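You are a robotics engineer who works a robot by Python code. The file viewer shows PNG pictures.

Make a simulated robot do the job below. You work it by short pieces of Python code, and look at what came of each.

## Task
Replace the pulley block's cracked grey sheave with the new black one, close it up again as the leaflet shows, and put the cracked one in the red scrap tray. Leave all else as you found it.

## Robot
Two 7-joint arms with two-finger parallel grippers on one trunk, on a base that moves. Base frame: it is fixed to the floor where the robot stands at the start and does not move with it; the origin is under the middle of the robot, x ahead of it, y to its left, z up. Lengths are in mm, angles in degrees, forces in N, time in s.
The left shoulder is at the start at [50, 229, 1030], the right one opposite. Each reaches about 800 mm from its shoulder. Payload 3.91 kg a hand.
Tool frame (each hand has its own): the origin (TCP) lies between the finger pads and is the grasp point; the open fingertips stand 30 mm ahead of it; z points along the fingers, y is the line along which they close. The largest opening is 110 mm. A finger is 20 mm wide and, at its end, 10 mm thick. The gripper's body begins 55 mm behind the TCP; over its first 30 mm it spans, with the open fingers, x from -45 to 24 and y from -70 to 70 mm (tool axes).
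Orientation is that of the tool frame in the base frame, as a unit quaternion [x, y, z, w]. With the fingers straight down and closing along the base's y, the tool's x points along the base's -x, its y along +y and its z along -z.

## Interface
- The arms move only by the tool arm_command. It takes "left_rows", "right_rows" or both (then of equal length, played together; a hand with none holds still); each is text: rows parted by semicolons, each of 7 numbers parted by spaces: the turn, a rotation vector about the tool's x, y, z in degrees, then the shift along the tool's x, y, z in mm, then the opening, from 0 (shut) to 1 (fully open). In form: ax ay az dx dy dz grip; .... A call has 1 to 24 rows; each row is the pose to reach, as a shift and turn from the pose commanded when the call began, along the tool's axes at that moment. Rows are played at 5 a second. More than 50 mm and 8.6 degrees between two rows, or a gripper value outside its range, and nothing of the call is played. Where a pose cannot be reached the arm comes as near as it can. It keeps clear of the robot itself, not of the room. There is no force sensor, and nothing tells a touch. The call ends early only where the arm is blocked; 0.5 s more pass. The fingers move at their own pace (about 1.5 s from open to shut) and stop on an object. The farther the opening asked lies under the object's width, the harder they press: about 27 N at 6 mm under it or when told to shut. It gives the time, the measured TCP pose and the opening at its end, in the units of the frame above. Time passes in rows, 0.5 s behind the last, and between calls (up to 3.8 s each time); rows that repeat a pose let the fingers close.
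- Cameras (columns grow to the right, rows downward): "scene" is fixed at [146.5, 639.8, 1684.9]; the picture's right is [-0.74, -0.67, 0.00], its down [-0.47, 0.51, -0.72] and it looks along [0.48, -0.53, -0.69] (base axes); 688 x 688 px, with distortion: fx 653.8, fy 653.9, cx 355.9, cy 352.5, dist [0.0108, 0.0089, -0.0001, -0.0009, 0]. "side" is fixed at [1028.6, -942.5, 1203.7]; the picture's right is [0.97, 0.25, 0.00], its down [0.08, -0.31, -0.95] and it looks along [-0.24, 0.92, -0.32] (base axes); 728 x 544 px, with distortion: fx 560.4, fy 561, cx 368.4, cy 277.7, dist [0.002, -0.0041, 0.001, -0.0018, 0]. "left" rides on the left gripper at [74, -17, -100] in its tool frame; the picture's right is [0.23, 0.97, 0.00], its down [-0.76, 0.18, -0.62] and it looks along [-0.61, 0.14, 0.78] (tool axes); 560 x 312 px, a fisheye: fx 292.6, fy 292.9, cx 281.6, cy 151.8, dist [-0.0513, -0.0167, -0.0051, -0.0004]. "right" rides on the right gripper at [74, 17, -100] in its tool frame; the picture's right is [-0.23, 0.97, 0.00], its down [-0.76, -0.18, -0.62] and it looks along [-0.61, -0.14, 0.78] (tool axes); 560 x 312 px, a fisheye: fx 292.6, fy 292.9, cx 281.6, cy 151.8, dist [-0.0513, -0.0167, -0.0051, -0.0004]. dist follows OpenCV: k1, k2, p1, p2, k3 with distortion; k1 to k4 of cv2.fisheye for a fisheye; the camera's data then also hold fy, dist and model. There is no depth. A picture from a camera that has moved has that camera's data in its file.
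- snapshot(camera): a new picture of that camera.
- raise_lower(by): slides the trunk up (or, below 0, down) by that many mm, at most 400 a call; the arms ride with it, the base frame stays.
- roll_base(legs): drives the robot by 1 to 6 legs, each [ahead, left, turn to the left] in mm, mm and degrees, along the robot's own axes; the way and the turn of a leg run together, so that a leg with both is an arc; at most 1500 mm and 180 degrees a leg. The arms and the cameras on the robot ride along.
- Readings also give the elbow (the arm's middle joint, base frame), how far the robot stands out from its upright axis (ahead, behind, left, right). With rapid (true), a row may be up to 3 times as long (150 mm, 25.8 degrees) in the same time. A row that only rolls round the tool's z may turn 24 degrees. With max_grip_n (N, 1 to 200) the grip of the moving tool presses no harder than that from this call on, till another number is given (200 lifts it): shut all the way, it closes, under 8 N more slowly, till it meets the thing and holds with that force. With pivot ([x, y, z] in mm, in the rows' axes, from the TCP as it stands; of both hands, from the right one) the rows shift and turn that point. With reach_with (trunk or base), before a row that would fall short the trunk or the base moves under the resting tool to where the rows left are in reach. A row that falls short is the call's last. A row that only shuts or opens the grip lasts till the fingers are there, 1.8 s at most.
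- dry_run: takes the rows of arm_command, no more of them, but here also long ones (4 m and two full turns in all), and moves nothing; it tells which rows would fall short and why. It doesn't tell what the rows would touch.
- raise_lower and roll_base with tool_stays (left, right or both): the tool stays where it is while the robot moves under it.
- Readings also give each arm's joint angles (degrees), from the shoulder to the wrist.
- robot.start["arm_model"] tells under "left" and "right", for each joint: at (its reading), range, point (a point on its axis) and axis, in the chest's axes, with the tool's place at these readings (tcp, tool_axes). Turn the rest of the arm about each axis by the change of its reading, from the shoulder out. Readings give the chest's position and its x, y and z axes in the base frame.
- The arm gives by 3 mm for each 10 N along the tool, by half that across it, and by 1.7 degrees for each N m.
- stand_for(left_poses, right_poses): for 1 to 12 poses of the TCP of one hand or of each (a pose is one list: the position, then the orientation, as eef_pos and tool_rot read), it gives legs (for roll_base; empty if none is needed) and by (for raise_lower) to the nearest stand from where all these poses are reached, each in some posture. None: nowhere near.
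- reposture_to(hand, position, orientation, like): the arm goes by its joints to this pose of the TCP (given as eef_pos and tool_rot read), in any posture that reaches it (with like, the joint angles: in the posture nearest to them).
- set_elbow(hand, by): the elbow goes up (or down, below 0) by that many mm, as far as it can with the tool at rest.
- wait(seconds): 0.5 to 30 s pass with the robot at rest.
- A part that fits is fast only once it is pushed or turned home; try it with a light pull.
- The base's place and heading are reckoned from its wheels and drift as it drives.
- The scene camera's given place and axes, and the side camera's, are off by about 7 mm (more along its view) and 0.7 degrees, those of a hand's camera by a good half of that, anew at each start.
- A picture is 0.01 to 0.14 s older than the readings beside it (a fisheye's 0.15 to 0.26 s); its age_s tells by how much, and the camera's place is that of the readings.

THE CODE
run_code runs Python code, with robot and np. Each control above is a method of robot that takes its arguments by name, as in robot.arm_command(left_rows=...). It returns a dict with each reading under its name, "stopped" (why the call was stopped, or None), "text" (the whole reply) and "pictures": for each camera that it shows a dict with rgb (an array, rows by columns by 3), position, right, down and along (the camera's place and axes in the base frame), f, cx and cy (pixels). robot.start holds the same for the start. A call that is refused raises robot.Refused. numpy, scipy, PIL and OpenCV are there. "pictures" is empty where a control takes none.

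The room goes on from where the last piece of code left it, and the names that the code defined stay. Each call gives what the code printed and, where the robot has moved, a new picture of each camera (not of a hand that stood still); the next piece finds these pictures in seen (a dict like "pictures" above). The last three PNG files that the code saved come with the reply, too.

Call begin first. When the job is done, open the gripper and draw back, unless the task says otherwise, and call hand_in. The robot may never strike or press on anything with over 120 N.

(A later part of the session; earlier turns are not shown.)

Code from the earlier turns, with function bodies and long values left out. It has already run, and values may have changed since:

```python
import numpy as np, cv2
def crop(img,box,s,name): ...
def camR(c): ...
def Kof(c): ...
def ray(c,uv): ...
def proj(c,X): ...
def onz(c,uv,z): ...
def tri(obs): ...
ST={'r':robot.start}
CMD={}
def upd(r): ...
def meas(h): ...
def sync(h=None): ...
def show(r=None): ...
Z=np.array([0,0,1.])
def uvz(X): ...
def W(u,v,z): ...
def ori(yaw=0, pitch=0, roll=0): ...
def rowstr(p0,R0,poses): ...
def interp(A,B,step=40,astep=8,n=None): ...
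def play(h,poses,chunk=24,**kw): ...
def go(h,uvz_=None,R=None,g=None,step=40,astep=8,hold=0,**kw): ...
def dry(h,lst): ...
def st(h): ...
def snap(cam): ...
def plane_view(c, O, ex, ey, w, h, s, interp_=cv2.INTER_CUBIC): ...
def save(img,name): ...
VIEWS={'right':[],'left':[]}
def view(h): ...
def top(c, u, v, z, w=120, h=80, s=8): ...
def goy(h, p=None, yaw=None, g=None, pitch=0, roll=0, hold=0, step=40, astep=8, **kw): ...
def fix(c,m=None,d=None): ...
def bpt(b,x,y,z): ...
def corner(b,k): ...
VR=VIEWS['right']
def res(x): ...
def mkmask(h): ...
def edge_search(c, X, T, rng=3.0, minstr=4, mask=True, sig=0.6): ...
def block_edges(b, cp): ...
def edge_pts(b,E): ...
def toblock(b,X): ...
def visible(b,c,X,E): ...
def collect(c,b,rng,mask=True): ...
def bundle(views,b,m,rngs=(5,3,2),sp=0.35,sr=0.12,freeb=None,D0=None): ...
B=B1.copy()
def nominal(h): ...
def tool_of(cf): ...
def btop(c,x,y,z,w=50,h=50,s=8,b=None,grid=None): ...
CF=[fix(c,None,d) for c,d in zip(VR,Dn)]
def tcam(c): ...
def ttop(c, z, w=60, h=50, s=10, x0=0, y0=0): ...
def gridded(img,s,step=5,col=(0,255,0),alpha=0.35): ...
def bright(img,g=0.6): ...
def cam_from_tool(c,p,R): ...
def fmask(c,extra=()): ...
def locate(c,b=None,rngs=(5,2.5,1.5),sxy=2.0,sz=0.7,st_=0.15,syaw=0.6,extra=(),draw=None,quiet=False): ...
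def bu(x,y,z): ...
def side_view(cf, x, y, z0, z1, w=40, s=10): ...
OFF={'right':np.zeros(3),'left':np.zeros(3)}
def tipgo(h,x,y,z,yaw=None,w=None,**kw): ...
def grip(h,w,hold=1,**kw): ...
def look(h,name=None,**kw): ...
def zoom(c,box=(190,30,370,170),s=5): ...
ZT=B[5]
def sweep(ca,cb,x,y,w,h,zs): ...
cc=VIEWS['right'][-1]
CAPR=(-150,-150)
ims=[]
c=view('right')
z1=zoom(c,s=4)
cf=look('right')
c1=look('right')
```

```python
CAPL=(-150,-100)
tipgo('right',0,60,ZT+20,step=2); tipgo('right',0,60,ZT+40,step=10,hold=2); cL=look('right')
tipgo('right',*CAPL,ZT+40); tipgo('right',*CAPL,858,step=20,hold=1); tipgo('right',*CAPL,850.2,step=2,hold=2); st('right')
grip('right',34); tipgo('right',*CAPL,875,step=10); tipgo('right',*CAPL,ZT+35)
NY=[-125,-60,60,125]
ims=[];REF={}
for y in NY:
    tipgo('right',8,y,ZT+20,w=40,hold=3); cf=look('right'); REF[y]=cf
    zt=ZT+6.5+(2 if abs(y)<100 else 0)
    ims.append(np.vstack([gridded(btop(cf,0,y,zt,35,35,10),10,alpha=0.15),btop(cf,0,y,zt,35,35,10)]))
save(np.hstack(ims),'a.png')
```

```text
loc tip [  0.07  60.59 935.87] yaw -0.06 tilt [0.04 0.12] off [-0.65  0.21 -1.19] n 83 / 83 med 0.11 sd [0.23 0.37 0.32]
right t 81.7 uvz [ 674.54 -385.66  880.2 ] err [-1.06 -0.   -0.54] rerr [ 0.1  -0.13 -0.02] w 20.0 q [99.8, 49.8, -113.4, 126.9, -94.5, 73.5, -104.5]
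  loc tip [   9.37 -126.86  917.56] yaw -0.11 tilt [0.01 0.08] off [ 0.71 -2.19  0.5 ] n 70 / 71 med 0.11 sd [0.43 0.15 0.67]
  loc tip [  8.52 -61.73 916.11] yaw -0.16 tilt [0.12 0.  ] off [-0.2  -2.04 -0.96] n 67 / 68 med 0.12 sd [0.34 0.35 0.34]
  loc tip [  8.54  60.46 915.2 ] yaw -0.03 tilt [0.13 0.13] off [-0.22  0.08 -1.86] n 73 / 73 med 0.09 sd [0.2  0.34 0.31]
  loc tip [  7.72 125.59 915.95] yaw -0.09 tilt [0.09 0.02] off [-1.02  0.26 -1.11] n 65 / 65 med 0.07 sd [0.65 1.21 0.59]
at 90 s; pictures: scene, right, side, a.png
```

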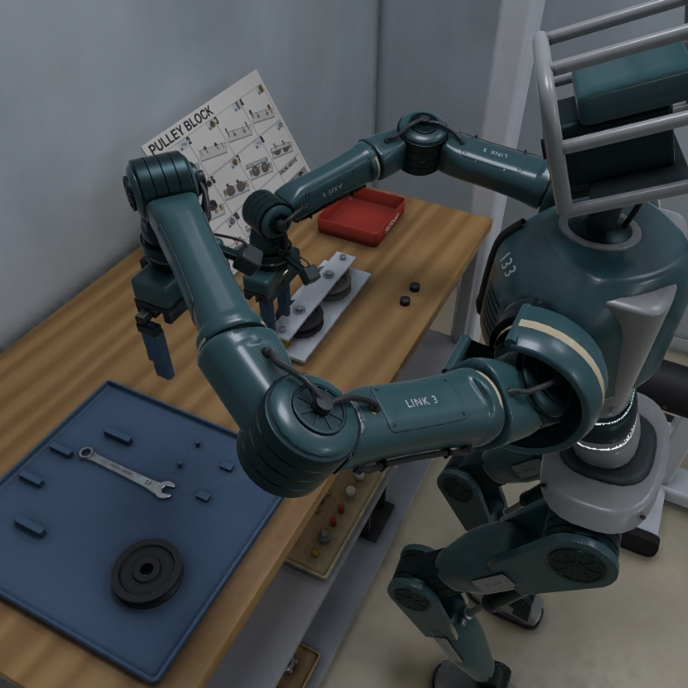

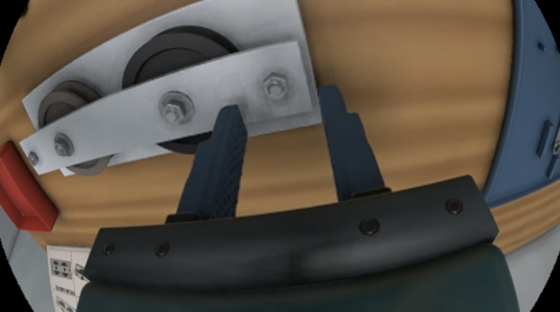

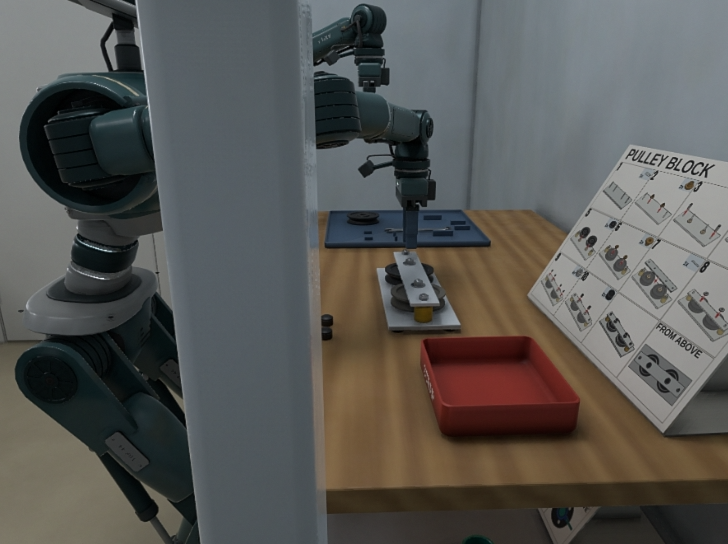

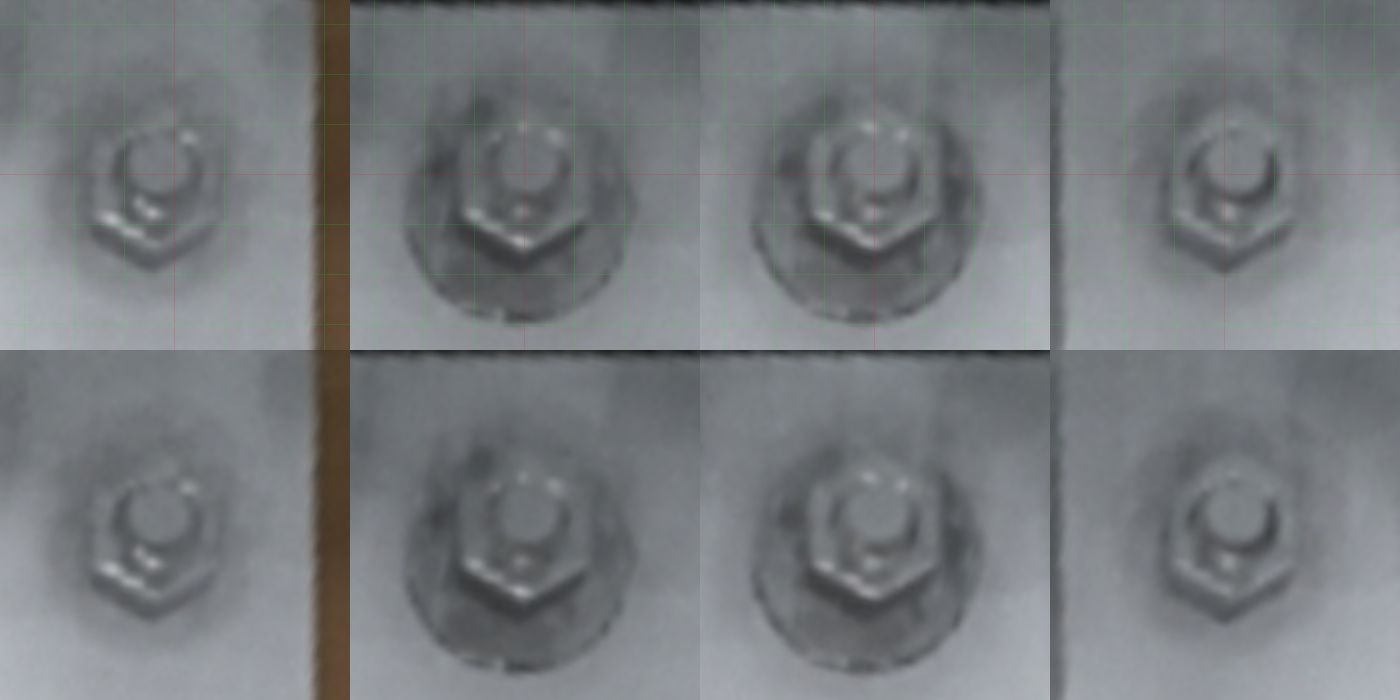

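```python
def servo(h,x,y,z,yaw=None,w=None,tol=0.3,n=4,step=10,**kw):
    for i in range(n):
        tipgo(h,x,y,z,yaw,w,step=step,hold=2); cf=look(h,**kw)
        e=cf['tip']-np.array([x,y,z])
        if np.abs(e).max()<tol: break
        if i<n-1:
            OFF[h]=OFF[h]+(bu(*(np.array([x,y,z])+e))-bu(x,y,z))*(1.0 if i==0 else 0.8)
    return cf
tipgo('right',0,-124,ZT+20,w=22,hold=2); st('right')
cf=servo('right',0,-124,ZT+12,tol=0.4); st('right')
cf=servo('right',0,-124,ZT+1.2,tol=0.4); st('right')
save(np.hstack([gridded(btop(cf,0,-124,ZT+6.5,40,40,10),10,alpha=0.15),gridded(bright(ttop(cf,24.7,40,40,10)),10,alpha=.2)]),'a.png')
```

```text
right t 91.8 uvz [ 825.26 -404.65  948.6 ] err [-0.78  2.07  1.53] rerr [ 0.1  -0.13 -0.13] w 22.1 q [103.2, 40.4, -106.8, 92.8, -80.3, 81.3, -130.8]
  loc tip [  -0.44 -122.72  911.7 ] yaw -0.07 tilt [0.09 0.  ] off [-1.2   0.95  2.63] n 54 / 55 med 0.12 sd [0.51 0.17 0.67]
  loc tip [   1.45 -125.54  905.9 ] yaw -0.05 tilt [0.13 0.02] off [ 0.26 -0.57  0.  ] n 52 / 53 med 0.12 sd [0.52 0.17 0.67]
  loc tip [   0.43 -124.02  908.17] yaw -0.05 tilt [0.1  0.07] off [ 0.41 -0.31  0.17] n 55 / 55 med 0.15 sd [0.51 0.16 0.67]
  loc tip [  -0.12 -124.29  908.64] yaw -0.01 tilt [0.12 0.07] off [ 0.21 -0.59  0.35] n 55 / 55 med 0.12 sd [0.51 0.16 0.67]
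right t 94.6 uvz [ 823.87 -405.8   938.7 ] err [-1.1   0.96  0.42] rerr [ 0.1  -0.13 -0.13] w 22.1 q [102.2, 40.6, -107.1, 93.1, -81.2, 80.4, -130.6]
  loc tip [  -0.03 -124.1   897.74] yaw 0.01 tilt [0.09 0.07] off [ 0.3  -0.4   0.26] n 49 / 50 med 0.14 sd [0.55 0.16 0.67]
right t 95.5 uvz [ 824.39 -407.21  927.8 ] err [-0.58 -0.44  0.32] rerr [ 0.1  -0.13 -0.13] w 22.1 q [101.1, 40.5, -107.5, 93.1, -82.1, 79.3, -130.5]
at 96 s; pictures: scene, right, side, a.png
```

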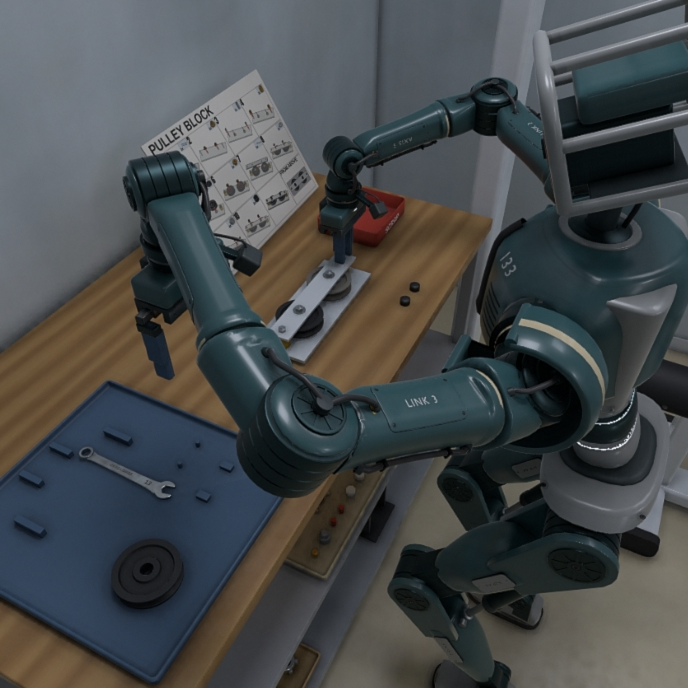

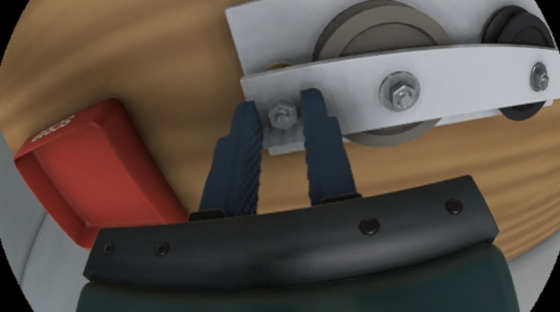

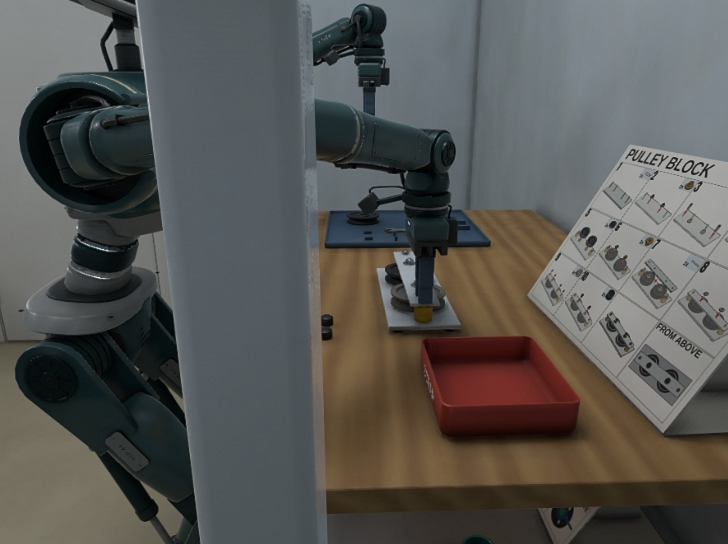

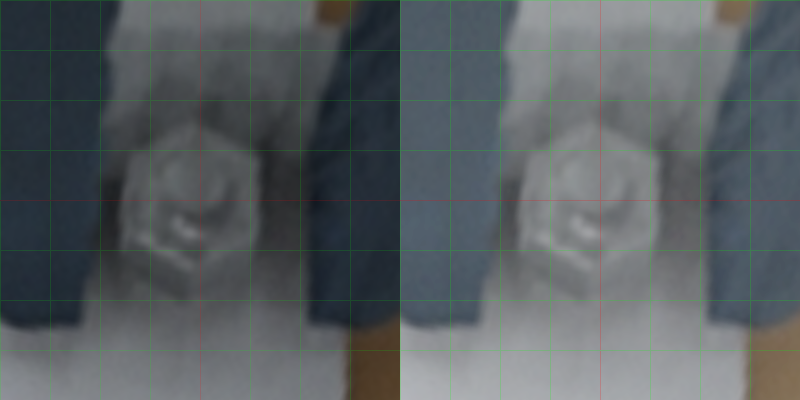

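```python
tipgo('right',0,-123.4,ZT+1.0,hold=2)
grip('right',0); st('right'); c0=look('right')
tipgo('right',0,-123.4,ZT+1.0,10,astep=3,hold=2); st('right'); c1=look('right')
tipgo('right',0,-123.4,ZT+1.0,25,astep=3,hold=2); st('right'); c2=look('right')
save(np.hstack([gridded(bright(btop(cf,0,-123.4,ZT+6.5,40,40,10)),10,alpha=0.15) for cf in (c0,c1,c2)]),'a.png')
```

```text
right t 97.0 uvz [ 823.7  -405.33  926.7 ] err [-1.26  0.83 -0.58] rerr [ 0.21 -0.14 -0.02] w 12.3 q [101.0, 40.4, -107.5, 93.1, -82.1, 79.2, -130.5]
  loc tip [   0.09 -123.27  897.17] yaw 0.06 tilt [0.14 0.12] off [ 0.39 -0.19 -0.11] n 45 / 46 med 0.11 sd [0.56 0.17 0.67]
right t 98.4 uvz [ 823.77 -405.46  926.7 ] err [-1.2   0.71 -0.58] rerr [ 0.11 -0.01  0.03] w 12.3 q [100.5, 40.6, -106.7, 93.0, -82.4, 79.6, -140.6]
  loc tip [   0.06 -123.35  897.15] yaw 9.71 tilt [0.07 0.1 ] off [ 0.4  -0.27 -0.13] n 45 / 47 med 0.17 sd [0.56 0.17 0.67]
right t 99.8 uvz [ 823.83 -405.58  926.7 ] err [-1.13  0.58 -0.58] rerr [0.21 0.25 0.08] w 12.3 q [100.9, 40.3, -107.3, 92.7, -81.8, 79.5, -155.8]
  loc tip [  -0.05 -123.2   897.23] yaw 24.79 tilt [-0.06  0.17] off [ 0.35 -0.16 -0.05] n 50 / 50 med 0.14 sd [0.46 0.2  0.47]
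at 100 s; pictures: scene, right, side, a.png
```

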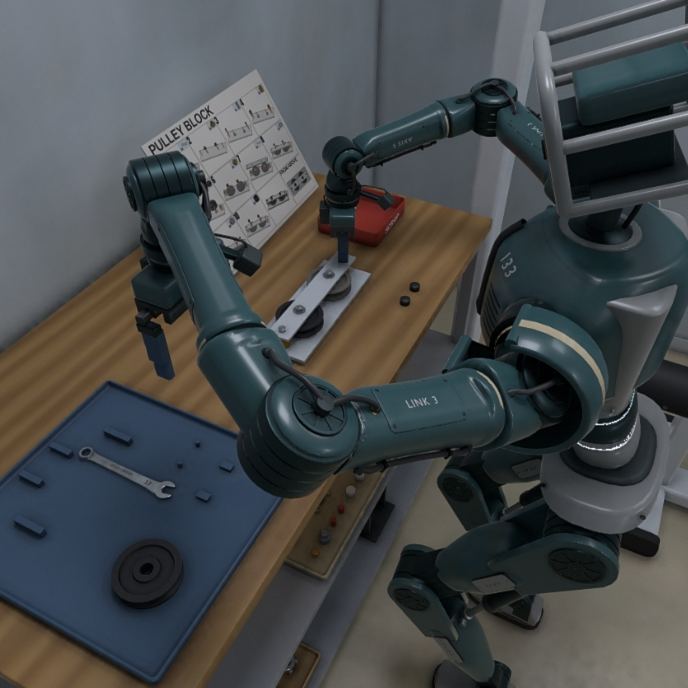

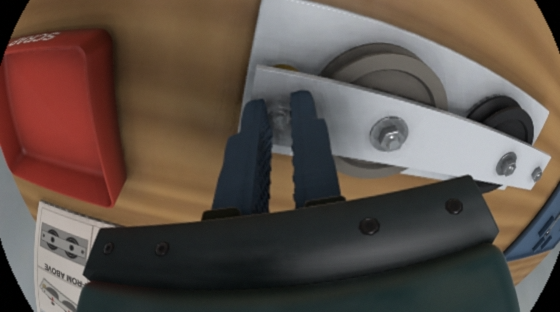

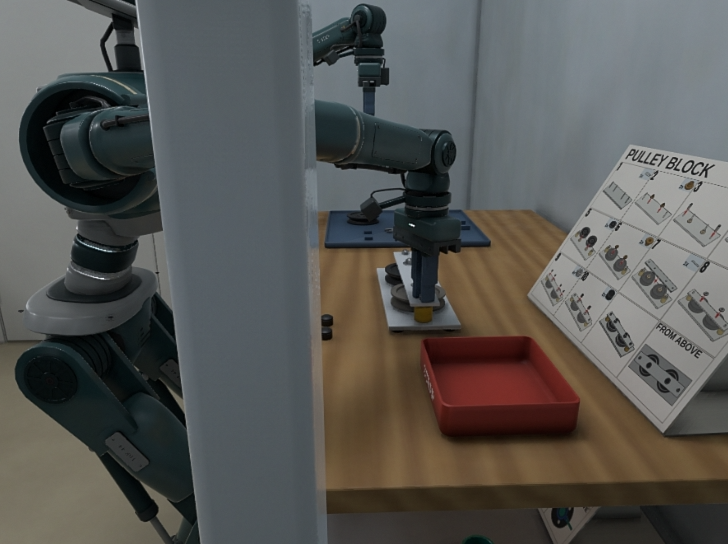

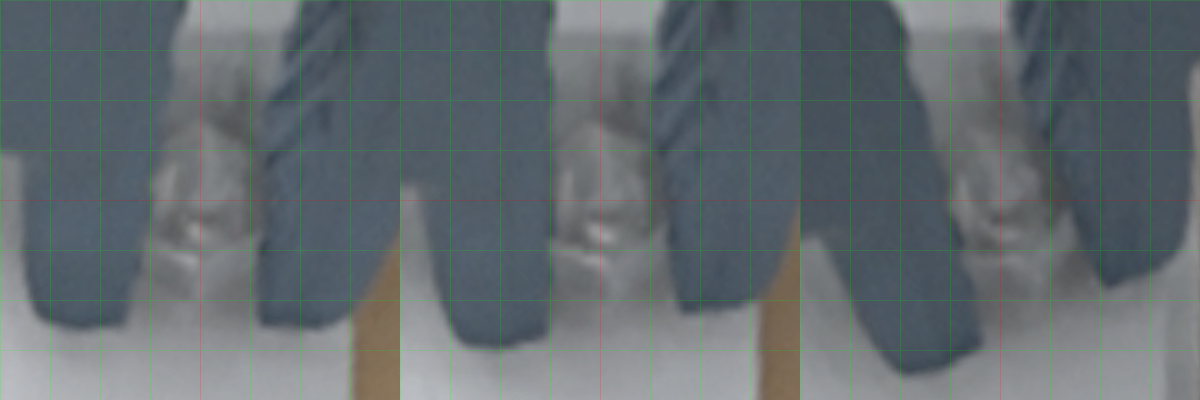

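```python
grip('right',26); st('right'); c3=look('right')
def enh(img,lo=None,hi=None):
    g=img.astype(float); H,Wd=g.shape[:2]; cc=g[H//4:3*H//4,Wd//4:3*Wd//4]
    lo=np.percentile(cc,1) if lo is None else lo; hi=np.percentile(cc,99.5) if hi is None else hi
    return np.clip((g-lo)/(hi-lo)*220+20,0,255).astype(np.uint8)
save(np.hstack([enh(btop(c,0,-123.4,ZT+6.5,30,30,14)) for c in (cf,c3)]),'a.png')
```

```text
right t 100.6 uvz [ 824.52 -406.1   927.4 ] err [-0.45  0.07  0.12] rerr [0.23 0.02 0.08] w 25.9 q [100.9, 40.2, -107.3, 92.6, -81.8, 79.5, -155.9]
  loc tip [   0.47 -122.51  897.34] yaw 25.07 tilt [-0.06  0.13] off [0.86 0.57 0.06] n 51 / 53 med 0.13 sd [0.42 0.18 0.47]
at 101 s; pictures: scene, right, side, a.png
```

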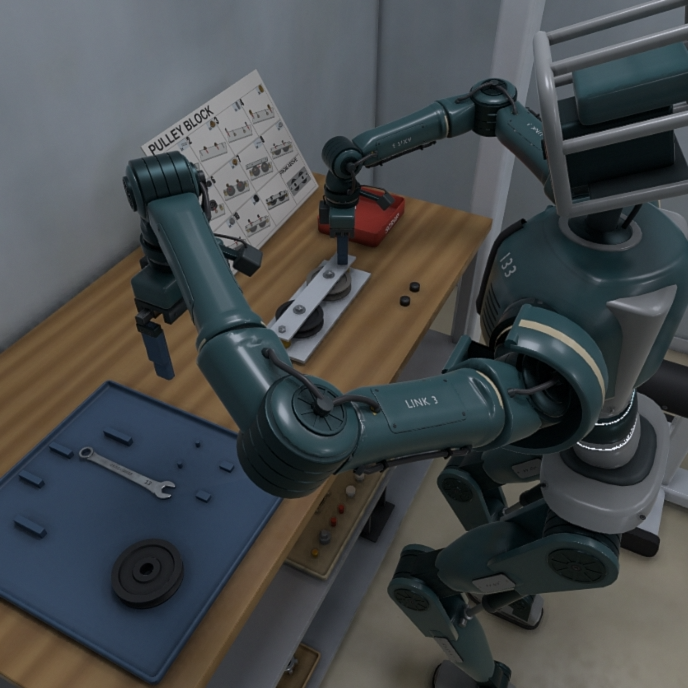

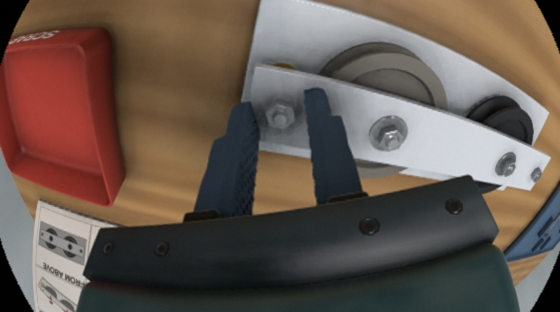

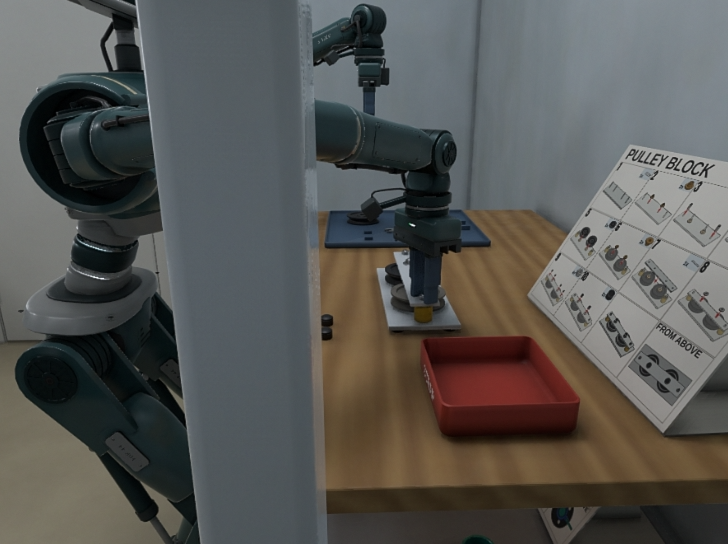

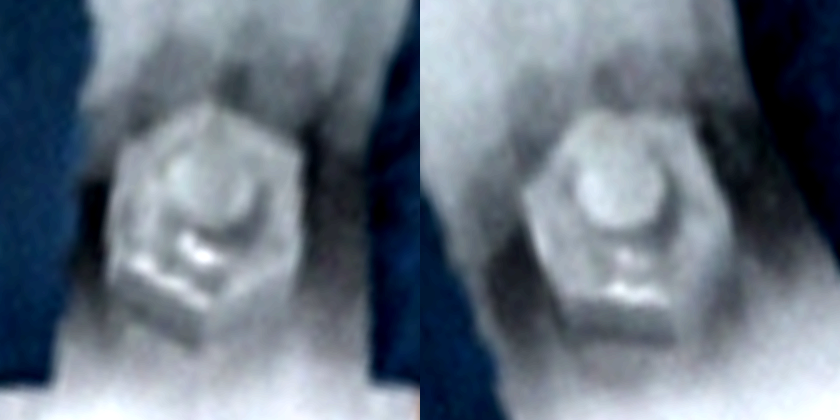

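```python
def vplane(cf,x,y0,y1,z0,z1,s=10):
    # vertical plane at block x, seen from the robot (left = +y)
    return plane_view(cf,bpt(B,x,y1,z1),bpt(B,0,-1,0)-bpt(B,0,0,0),-Z,y1-y0,z1-z0,s)
i1=gridded(bright(vplane(CF[13],-22,-145,-45,ZT-15,ZT+15,12),0.8),12,alpha=.2)
i2=gridded(bright(vplane(CF[11],-22,45,145,ZT-15,ZT+15,12),0.8),12,alpha=.2)
save(np.vstack([i1,i2]),'a.png')
save(np.hstack([gridded(bright(btop(CF[i],0,-60,ZT-8,110,110,6)),6,alpha=.2) for i in (3,7)]),'b.png')
```

```text
at 101 s; pictures: a.png, b.png
```

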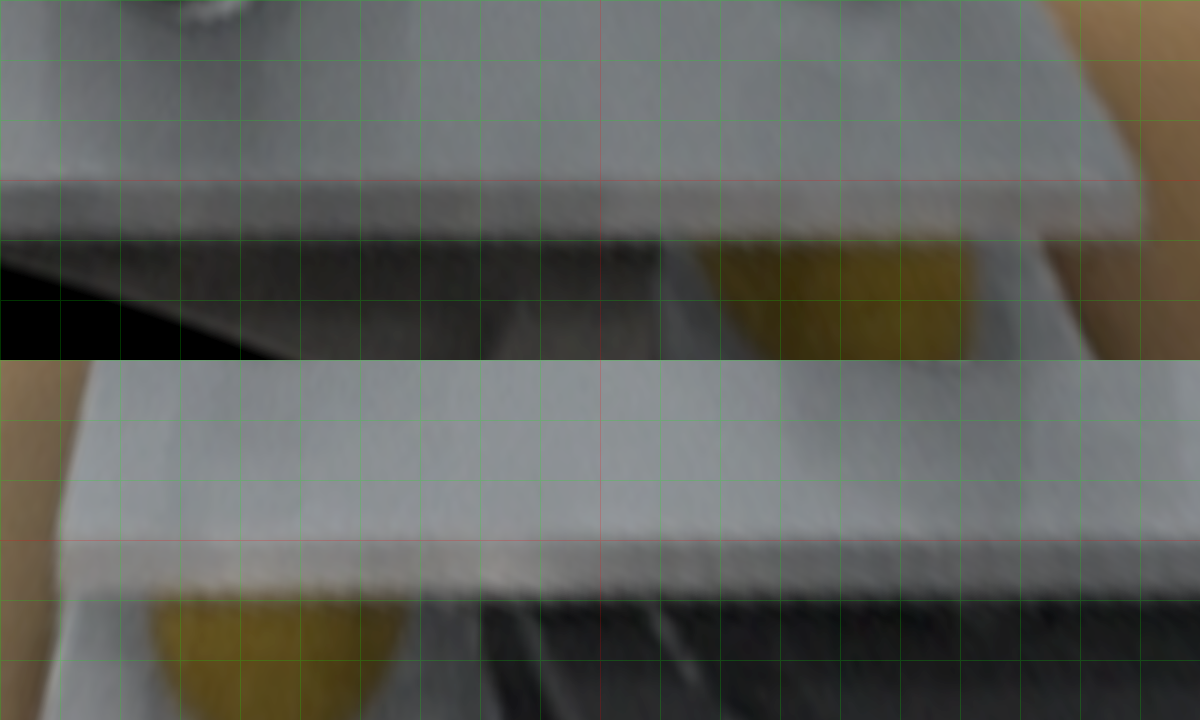

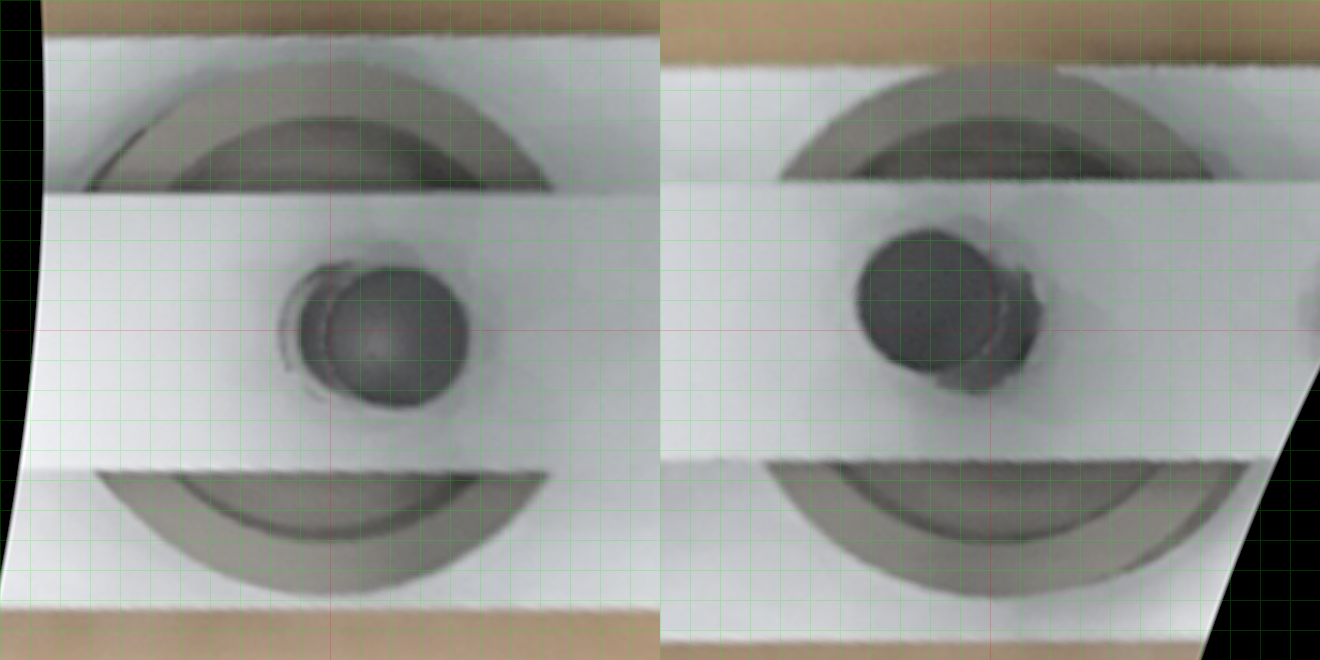

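```python
_block_edges=block_edges; _edge_pts=edge_pts
def block_edges(b,cp):
    E=list(_block_edges(b,cp)); x=toblock(b,cp)[0][0]
    for s in (1,-1):
        if s*x>b[4]/2+20:
            for y in np.r_[np.linspace(-90,-30,12),np.linspace(30,90,12)]: E.append((0,0,s*1.0001,y/(b[3]/2)))
    return np.array(E)
def edge_pts(b,E):
    X,T=_edge_pts(b,E); X[abs(E[:,2])>1.00005,2]-=4.8
    return X,T
for c in (VR[0],VR[1],VR[5],VR[10],VR[14]): locate(c)
for c in VIEWS['right'][-5:]: locate(c)
def nutpic(cf,y,z,s=10): return enh(btop(cf,0,y,z,28,28,s))
def stroke_off(y,z,a0=-275,a1=25,rise=1.04,up=0.0):
    h='right'
    grip(h,21,hold=0); tipgo(h,0,y,z,a0,hold=0,astep=8) if False else None
    tipgo(h,0,y,z,hold=0); goy(h,None,a0+B[2],hold=2)
    grip(h,0,hold=1); w0=ST['r']['right_grip_width']
    tipgo(h,0,y,z+rise+up,a1,hold=2); w1=ST['r']['right_grip_width']
    cf=look(h,quiet=True)
    print('stroke w',w0,w1,'tip',cf['tip'],'cmd z %.2f'%(z+rise+up),'read z %.1f'%(meas(h)[0][2]-30),'yaw %.1f'%cf['yaw'])
    return cf
ims=[nutpic(c3,-123.4,ZT+6.5,14)]
z=ZT+1.0
OFF['right']=OFF['right']+np.array([0.3,0.4,0])
for k in range(2):
    cf=stroke_off(-123.4,z); z+=1.04
    grip('right',24); cf=look('right'); ims.append(nutpic(cf,-123.4,z+5.5,14))
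save(np.hstack(ims),'a.png')
```

```text
loc tip [-14.63 -63.01 954.36] yaw -0.99 tilt [ 0.07 -0.25] off [-0.51 -1.21 -0.64] n 81 / 86 med 0.14 sd [0.38 0.39 0.28]
  loc tip [  1.26 -62.57 934.51] yaw 18.96 tilt [-0.09 -0.04] off [ 0.46 -0.57 -0.49] n 74 / 90 med 0.13 sd [0.34 0.3  0.31]
  loc tip [  2.25 -62.37 934.86] yaw -181.02 tilt [ 0.08 -0.02] off [ 1.35 -0.36 -0.14] n 83 / 85 med 0.10 sd [0.18 0.32 0.3 ]
  loc tip [  3.18  58.84 934.46] yaw -0.90 tilt [0.1  0.21] off [-0.11  0.73 -0.54] n 78 / 92 med 0.15 sd [0.23 0.38 0.33]
  loc tip [ -3.19 -83.93 938.66] yaw -0.75 tilt [-0.02 24.37] off [1.38 0.2  0.81] n 75 / 90 med 0.11 sd [0.38 0.25 0.45]
  loc tip [  -0.87 -123.9   898.63] yaw -0.00 tilt [0.14 0.1 ] off [-0.56 -0.24  1.15] n 62 / 65 med 0.11 sd [0.25 0.16 0.39]
  loc tip [  -3.24 -123.42  897.84] yaw -0.80 tilt [0.21 0.2 ] off [-2.98 -0.46  0.55] n 26 / 47 med 0.46 sd [0.32 0.23 0.66]
  loc tip [  -2.35 -123.38  897.05] yaw 9.68 tilt [0.01 0.1 ] off [-1.98 -0.35 -0.24] n 29 / 34 med 0.17 sd [0.36 0.18 0.69]
  loc tip [  -2.42 -123.23  897.18] yaw 24.70 tilt [-0.11  0.18] off [-1.99 -0.24 -0.11] n 45 / 49 med 0.09 sd [0.27 0.17 0.49]
  loc tip [  -1.86 -122.56  897.37] yaw 24.95 tilt [0.02 0.14] off [-1.51  0.46  0.08] n 41 / 53 med 0.10 sd [0.28 0.2  0.49]
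stroke w 11.9 11.9 tip [  -2.44 -123.19  898.38] cmd z 898.57 read z 898.0 yaw 24.5
  loc tip [  -2.27 -124.7   897.69] yaw 25.15 tilt [ 0.16 -0.11] off [-1.64 -1.15 -0.63] n 42 / 52 med 0.11 sd [0.28 0.17 0.49]
stroke w 12.2 12.2 tip [  -2.49 -123.11  899.1 ] cmd z 899.61 read z 899.3 yaw 24.2
  loc tip [  -2.25 -123.64  899.74] yaw 25.18 tilt [0.22 0.05] off [-1.68 -0.18  0.37] n 60 / 63 med 0.11 sd [0.27 0.17 0.39]
at 131 s; pictures: scene, side, a.png
```

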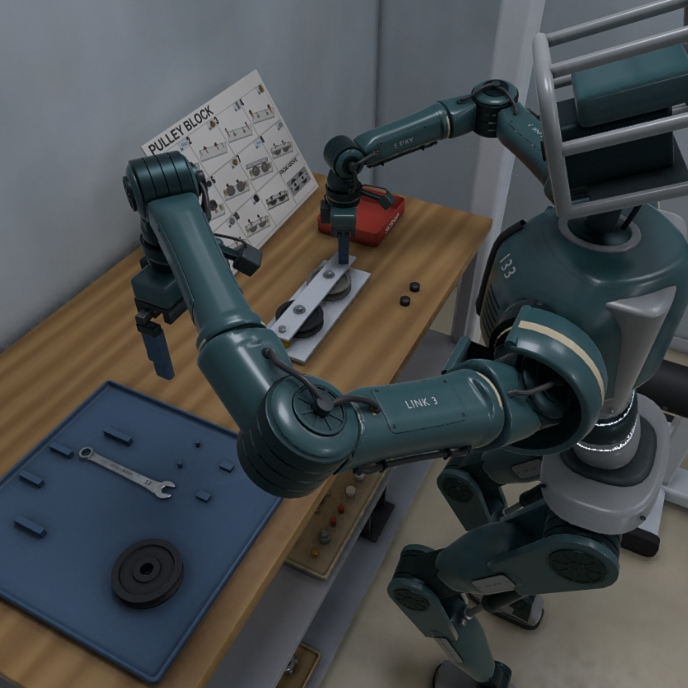

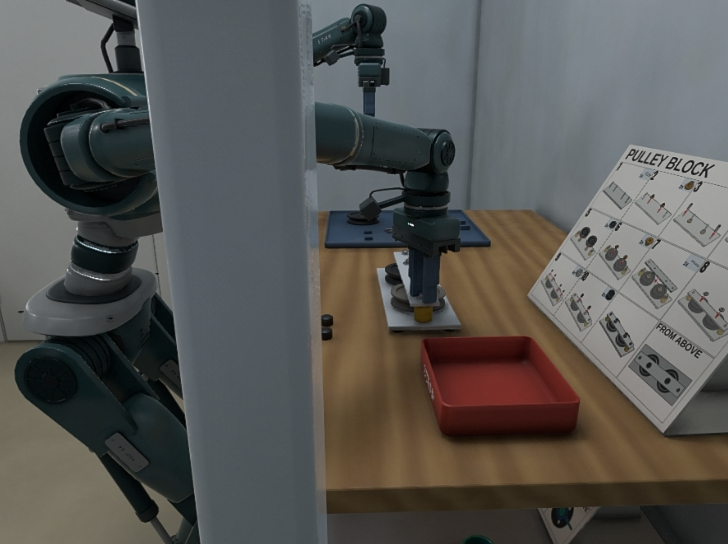

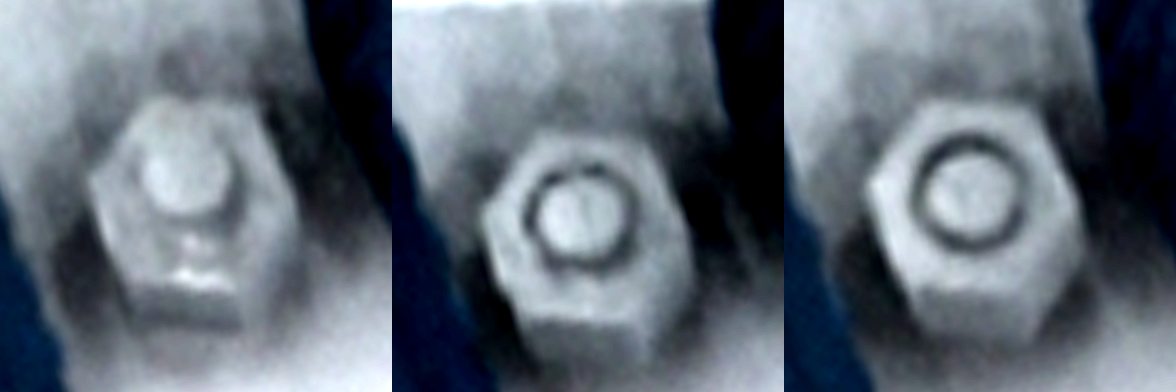

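```python
_collect=collect
def collect(c,b,rng,mask=True):
    E=block_edges(b,c['position']) if rng<1.3 else _block_edges(b,c['position'])
    X,T=edge_pts(b,E)
    ok,uv,n=edge_search(c,X,T,rng,mask=mask); ok&=visible(b,c,X,E)
    return E[ok],uv[ok],n[ok]
locate.__defaults__=(None,(5,2.5,1.5,1.0),2.0,0.7,0.15,0.6,(),None,False)
for c in (VR[0],VR[1],VR[5],VR[10],VR[14]): locate(c)
cs=[locate(c) for c in VIEWS['right'][-9:]]
save(np.hstack([gridded(nutpic(c,-123.4,ZT+6.5,14),14,step=2,alpha=.2) for c in (cs[4],cs[6],cs[8])]),'a.png')
```

```text
loc tip [-14.62 -63.   954.36] yaw -1.00 tilt [ 0.06 -0.26] off [-0.49 -1.2  -0.64] n 82 / 83 med 0.13 sd [0.38 0.39 0.28]
  loc tip [  1.37 -62.59 934.47] yaw 18.94 tilt [-0.12 -0.04] off [ 0.58 -0.59 -0.53] n 76 / 77 med 0.08 sd [0.34 0.3  0.31]
  loc tip [  2.24 -62.39 934.86] yaw -181.02 tilt [ 0.09 -0.02] off [ 1.34 -0.38 -0.14] n 82 / 83 med 0.09 sd [0.18 0.32 0.3 ]
  loc tip [  3.27  58.86 934.39] yaw -0.89 tilt [0.07 0.2 ] off [-0.    0.75 -0.61] n 78 / 79 med 0.12 sd [0.23 0.38 0.33]
  loc tip [ -3.1  -83.93 938.57] yaw -0.77 tilt [-0.04 24.38] off [1.49 0.2  0.72] n 73 / 78 med 0.09 sd [0.38 0.26 0.45]
  loc tip [  -0.82 -123.92  898.58] yaw 0.00 tilt [0.14 0.1 ] off [-0.52 -0.25  1.1 ] n 62 / 64 med 0.11 sd [0.26 0.16 0.39]
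  loc tip [  -0.85 -123.05  898.16] yaw 0.06 tilt [0.18 0.17] off [-0.57 -0.02  0.87] n 57 / 60 med 0.10 sd [0.25 0.16 0.39]
  loc tip [  -0.77 -123.21  898.08] yaw 9.78 tilt [0.12 0.2 ] off [-0.46 -0.2   0.79] n 57 / 60 med 0.15 sd [0.27 0.14 0.42]
  loc tip [  -0.85 -123.26  897.7 ] yaw 24.64 tilt [0.04 0.1 ] off [-0.49 -0.19  0.42] n 60 / 62 med 0.14 sd [0.26 0.17 0.41]
  loc tip [  -0.31 -122.55  897.76] yaw 24.93 tilt [0.08 0.06] off [0.01 0.55 0.48] n 59 / 66 med 0.12 sd [0.24 0.17 0.41]
  loc tip [  -0.81 -123.21  898.7 ] yaw 24.47 tilt [0.09 0.14] off [-0.18  0.23  0.37] n 55 / 61 med 0.10 sd [0.25 0.17 0.41]
  loc tip [  -0.63 -124.64  898.35] yaw 25.14 tilt [ 0.29 -0.23] off [-0.08 -1.    0.03] n 62 / 66 med 0.17 sd [0.26 0.16 0.4 ]
  loc tip [  -0.82 -123.02  899.34] yaw 24.21 tilt [0.15 0.1 ] off [-0.23  0.44 -0.02] n 63 / 65 med 0.11 sd [0.25 0.18 0.41]
  loc tip [  -2.29 -123.64  899.76] yaw 25.18 tilt [0.23 0.04] off [-1.73 -0.17  0.4 ] n 62 / 65 med 0.11 sd [0.26 0.17 0.39]
at 131 s; pictures: a.png
```

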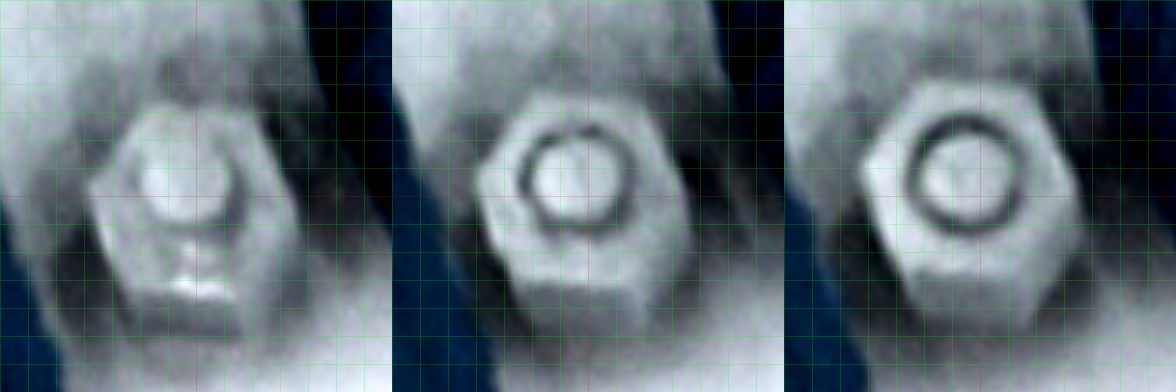

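```python
def recenter(cf,x,y,z,gain=0.6,h='right'):
    e=cf['tip']-np.array([x,y,z]); OFF[h]=OFF[h]+(bu(*(np.array([x,y,z])+e))-bu(x,y,z))*gain
def pulltest(y,z,cf0,d=1.6):
    tipgo('right',0,y,z+d,step=1,hold=2); cf=look('right',quiet=True); dz=cf['tip'][2]-cf0['tip'][2]
    print('   pull: rel dz %.2f'%dz,'read z %.1f'%(meas('right')[0][2]-30)); return dz,cf
def unscrew(y,z,n,test_from=0,a1=25):
    ims=[]
    for k in range(n):
        cf=stroke_off(y,z,a0=a1-300,a1=a1); z+=1.04
        if k>=test_from:
            dz,c2=pulltest(y,z,cf)
            if dz>0.9:
                print('free after',k+1); ims.append(nutpic(c2,y,z+5.5,8)); return z,True,ims
            tipgo('right',0,y,z,hold=1)
        grip('right',24); cf=look('right',quiet=True); print('   open tip',cf['tip']); recenter(cf,0,y,z,0.5); ims.append(nutpic(cf,y,z+5.5,8))
    return z,False,ims
recenter(cs[8],0,-123.4,z,0.5)
z,free,ims=unscrew(-123.4,z,3)
save(np.hstack(ims),'a.png'); print(z-ZT,OFF)
```

```text
stroke w 12.1 12.1 tip [  -0.85 -123.28  899.92] cmd z 900.65 read z 900.4 yaw 24.6
   pull: rel dz 0.87 read z 900.4
   open tip [   0.38 -122.66  900.64]
stroke w 12.3 12.3 tip [  -1.12 -123.03  901.32] cmd z 901.69 read z 901.3 yaw 24.9
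   pull: rel dz 0.13 read z 901.3
   open tip [   0.35 -124.46  900.61]
stroke w 12.3 12.3 tip [  -1.24 -123.13  902.86] cmd z 902.73 read z 902.3 yaw 24.9
   pull: rel dz 0.04 read z 902.3
   open tip [   0.45 -122.83  902.51]
6.199999999999818 {'right': array([ 0.12,  0.13, -0.33]), 'left': array([0., 0., 0.])}
at 181 s; pictures: scene, right, side, a.png
```

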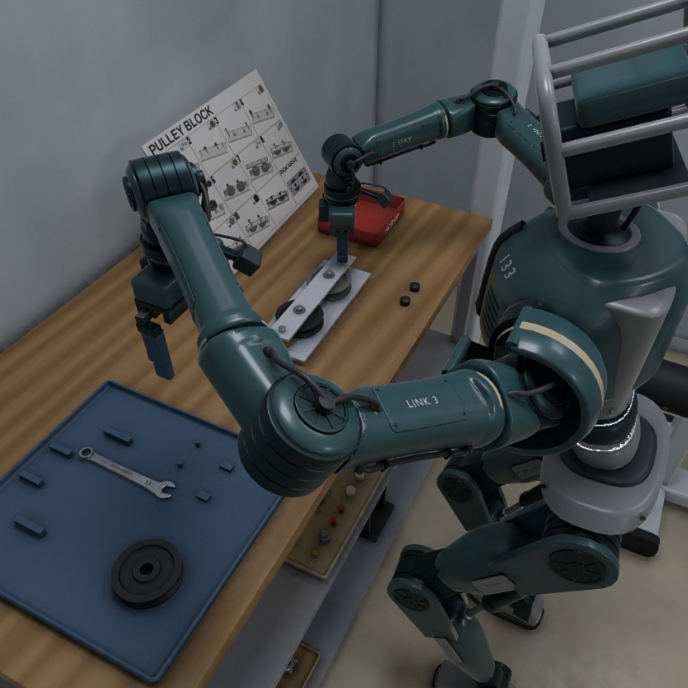

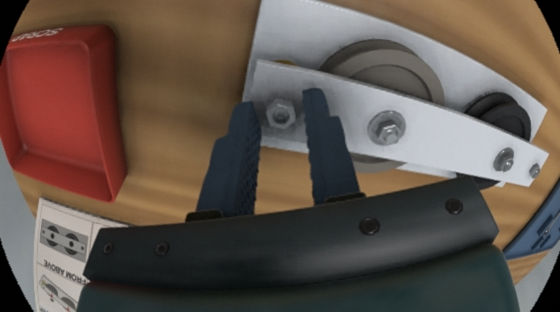

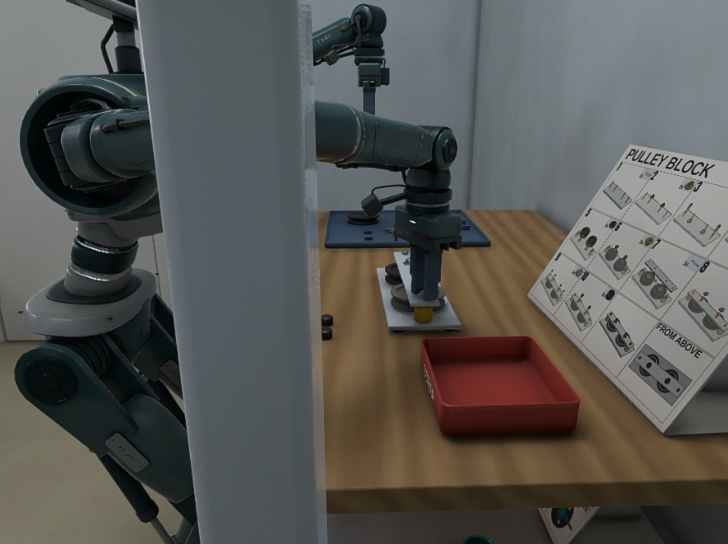

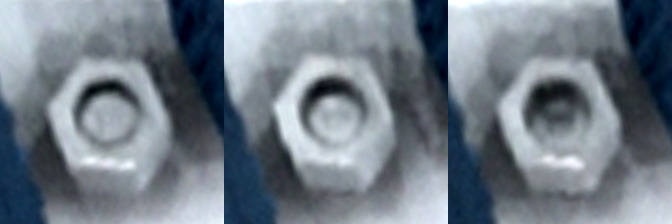

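```python
def pulltest(y,z,cf0,d=1.8):
    r0=meas('right')[0][2]
    tipgo('right',0,y,z+d,step=1,hold=2); cf=look('right',quiet=True,sz=2.0); dz=cf['tip'][2]-locate(cf0['raw'],quiet=True,sz=2.0)['tip'][2]
    dr=meas('right')[0][2]-r0
    print('   pull: rel dz %.2f'%dz,'read dz %.1f'%dr); return (dz if dr>0.4 else 0),cf
def look(h,name=None,**kw):
    c=view(h); cf=locate(c,**kw); cf['raw']=c
    if name: save(zoom(c),name)
    return cf
z,free,ims=unscrew(-123.4,z,4)
save(np.hstack(ims),'a.png'); print(z-ZT,OFF,free)
```

```text
stroke w 12.3 12.3 tip [  -0.77 -123.5   903.95] cmd z 903.77 read z 903.0 yaw 24.5
   pull: rel dz 1.26 read dz 3.4
free after 1
7.239999999999782 {'right': array([ 0.12,  0.13, -0.33]), 'left': array([0., 0., 0.])} True
at 196 s; pictures: scene, right, side, a.png
```

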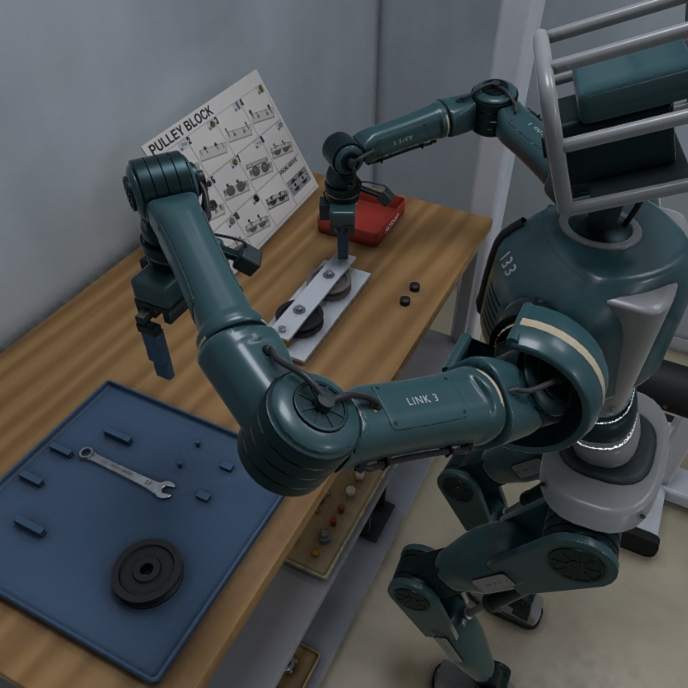

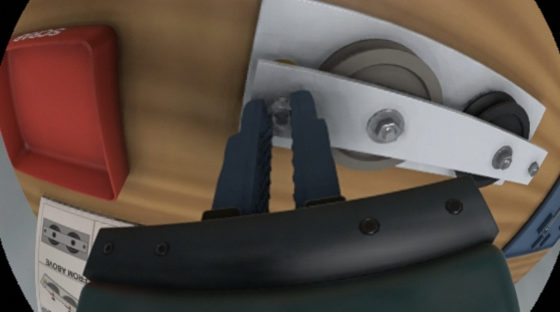

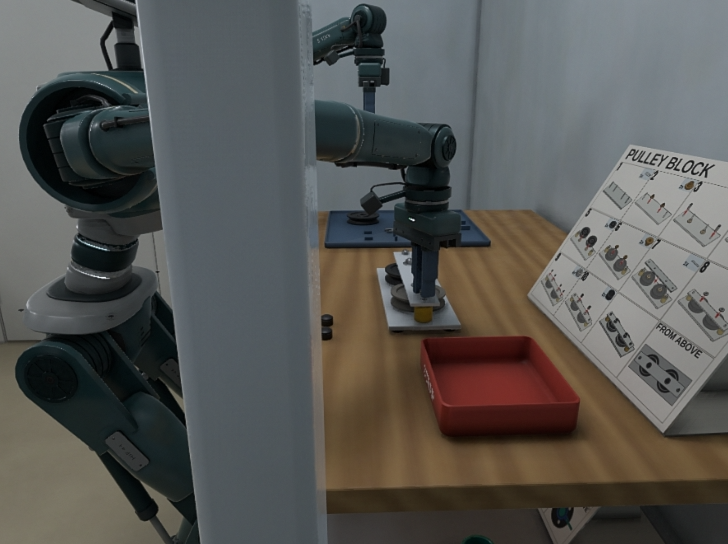

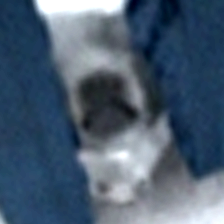

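```python
tipgo('right',0,-123.4,z+5,step=1,hold=2); st('right'); c0=look('right')
tipgo('right',0,-123.4,z+25,step=5,hold=2); tipgo('right',0,-123.4,z+25,0,hold=2); st('right'); c1=look('right')
save(np.hstack([gridded(enh(ttop(c1,24.5,30,30,14)),14,step=2,alpha=.2),gridded(enh(btop(c1,0,-123.4,ZT+9,30,30,14)),14,step=2,alpha=.2),gridded(enh(btop(c1,0,-123.4,ZT,30,30,14)),14,step=2,alpha=.2)]),'a.png')
```

```text
right t 197.4 uvz [ 825.19 -407.34  939.5 ] err [-0.03 -0.78  0.41] rerr [ 0.25 -0.21 -0.17] w 12.3 q [100.2, 41.0, -104.6, 92.9, -82.6, 81.6, -155.6]
  loc tip [   0.19 -124.25  908.86] yaw 24.77 tilt [0.16 0.03] off [ 0.25 -0.74 -0.23] n 66 / 69 med 0.14 sd [0.4  0.2  0.47]
right t 199.6 uvz [ 825.06 -407.09  958.5 ] err [-0.16 -0.53 -0.59] rerr [ 0.08 -0.24  0.1 ] w 12.3 q [104.4, 40.5, -106.0, 92.7, -79.5, 82.9, -131.1]
  loc tip [   0.5  -123.73  928.96] yaw 0.97 tilt [0.21 0.03] off [ 0.53 -0.21 -0.13] n 62 / 63 med 0.13 sd [0.42 0.18 0.57]
at 200 s; pictures: scene, right, side, a.png
```

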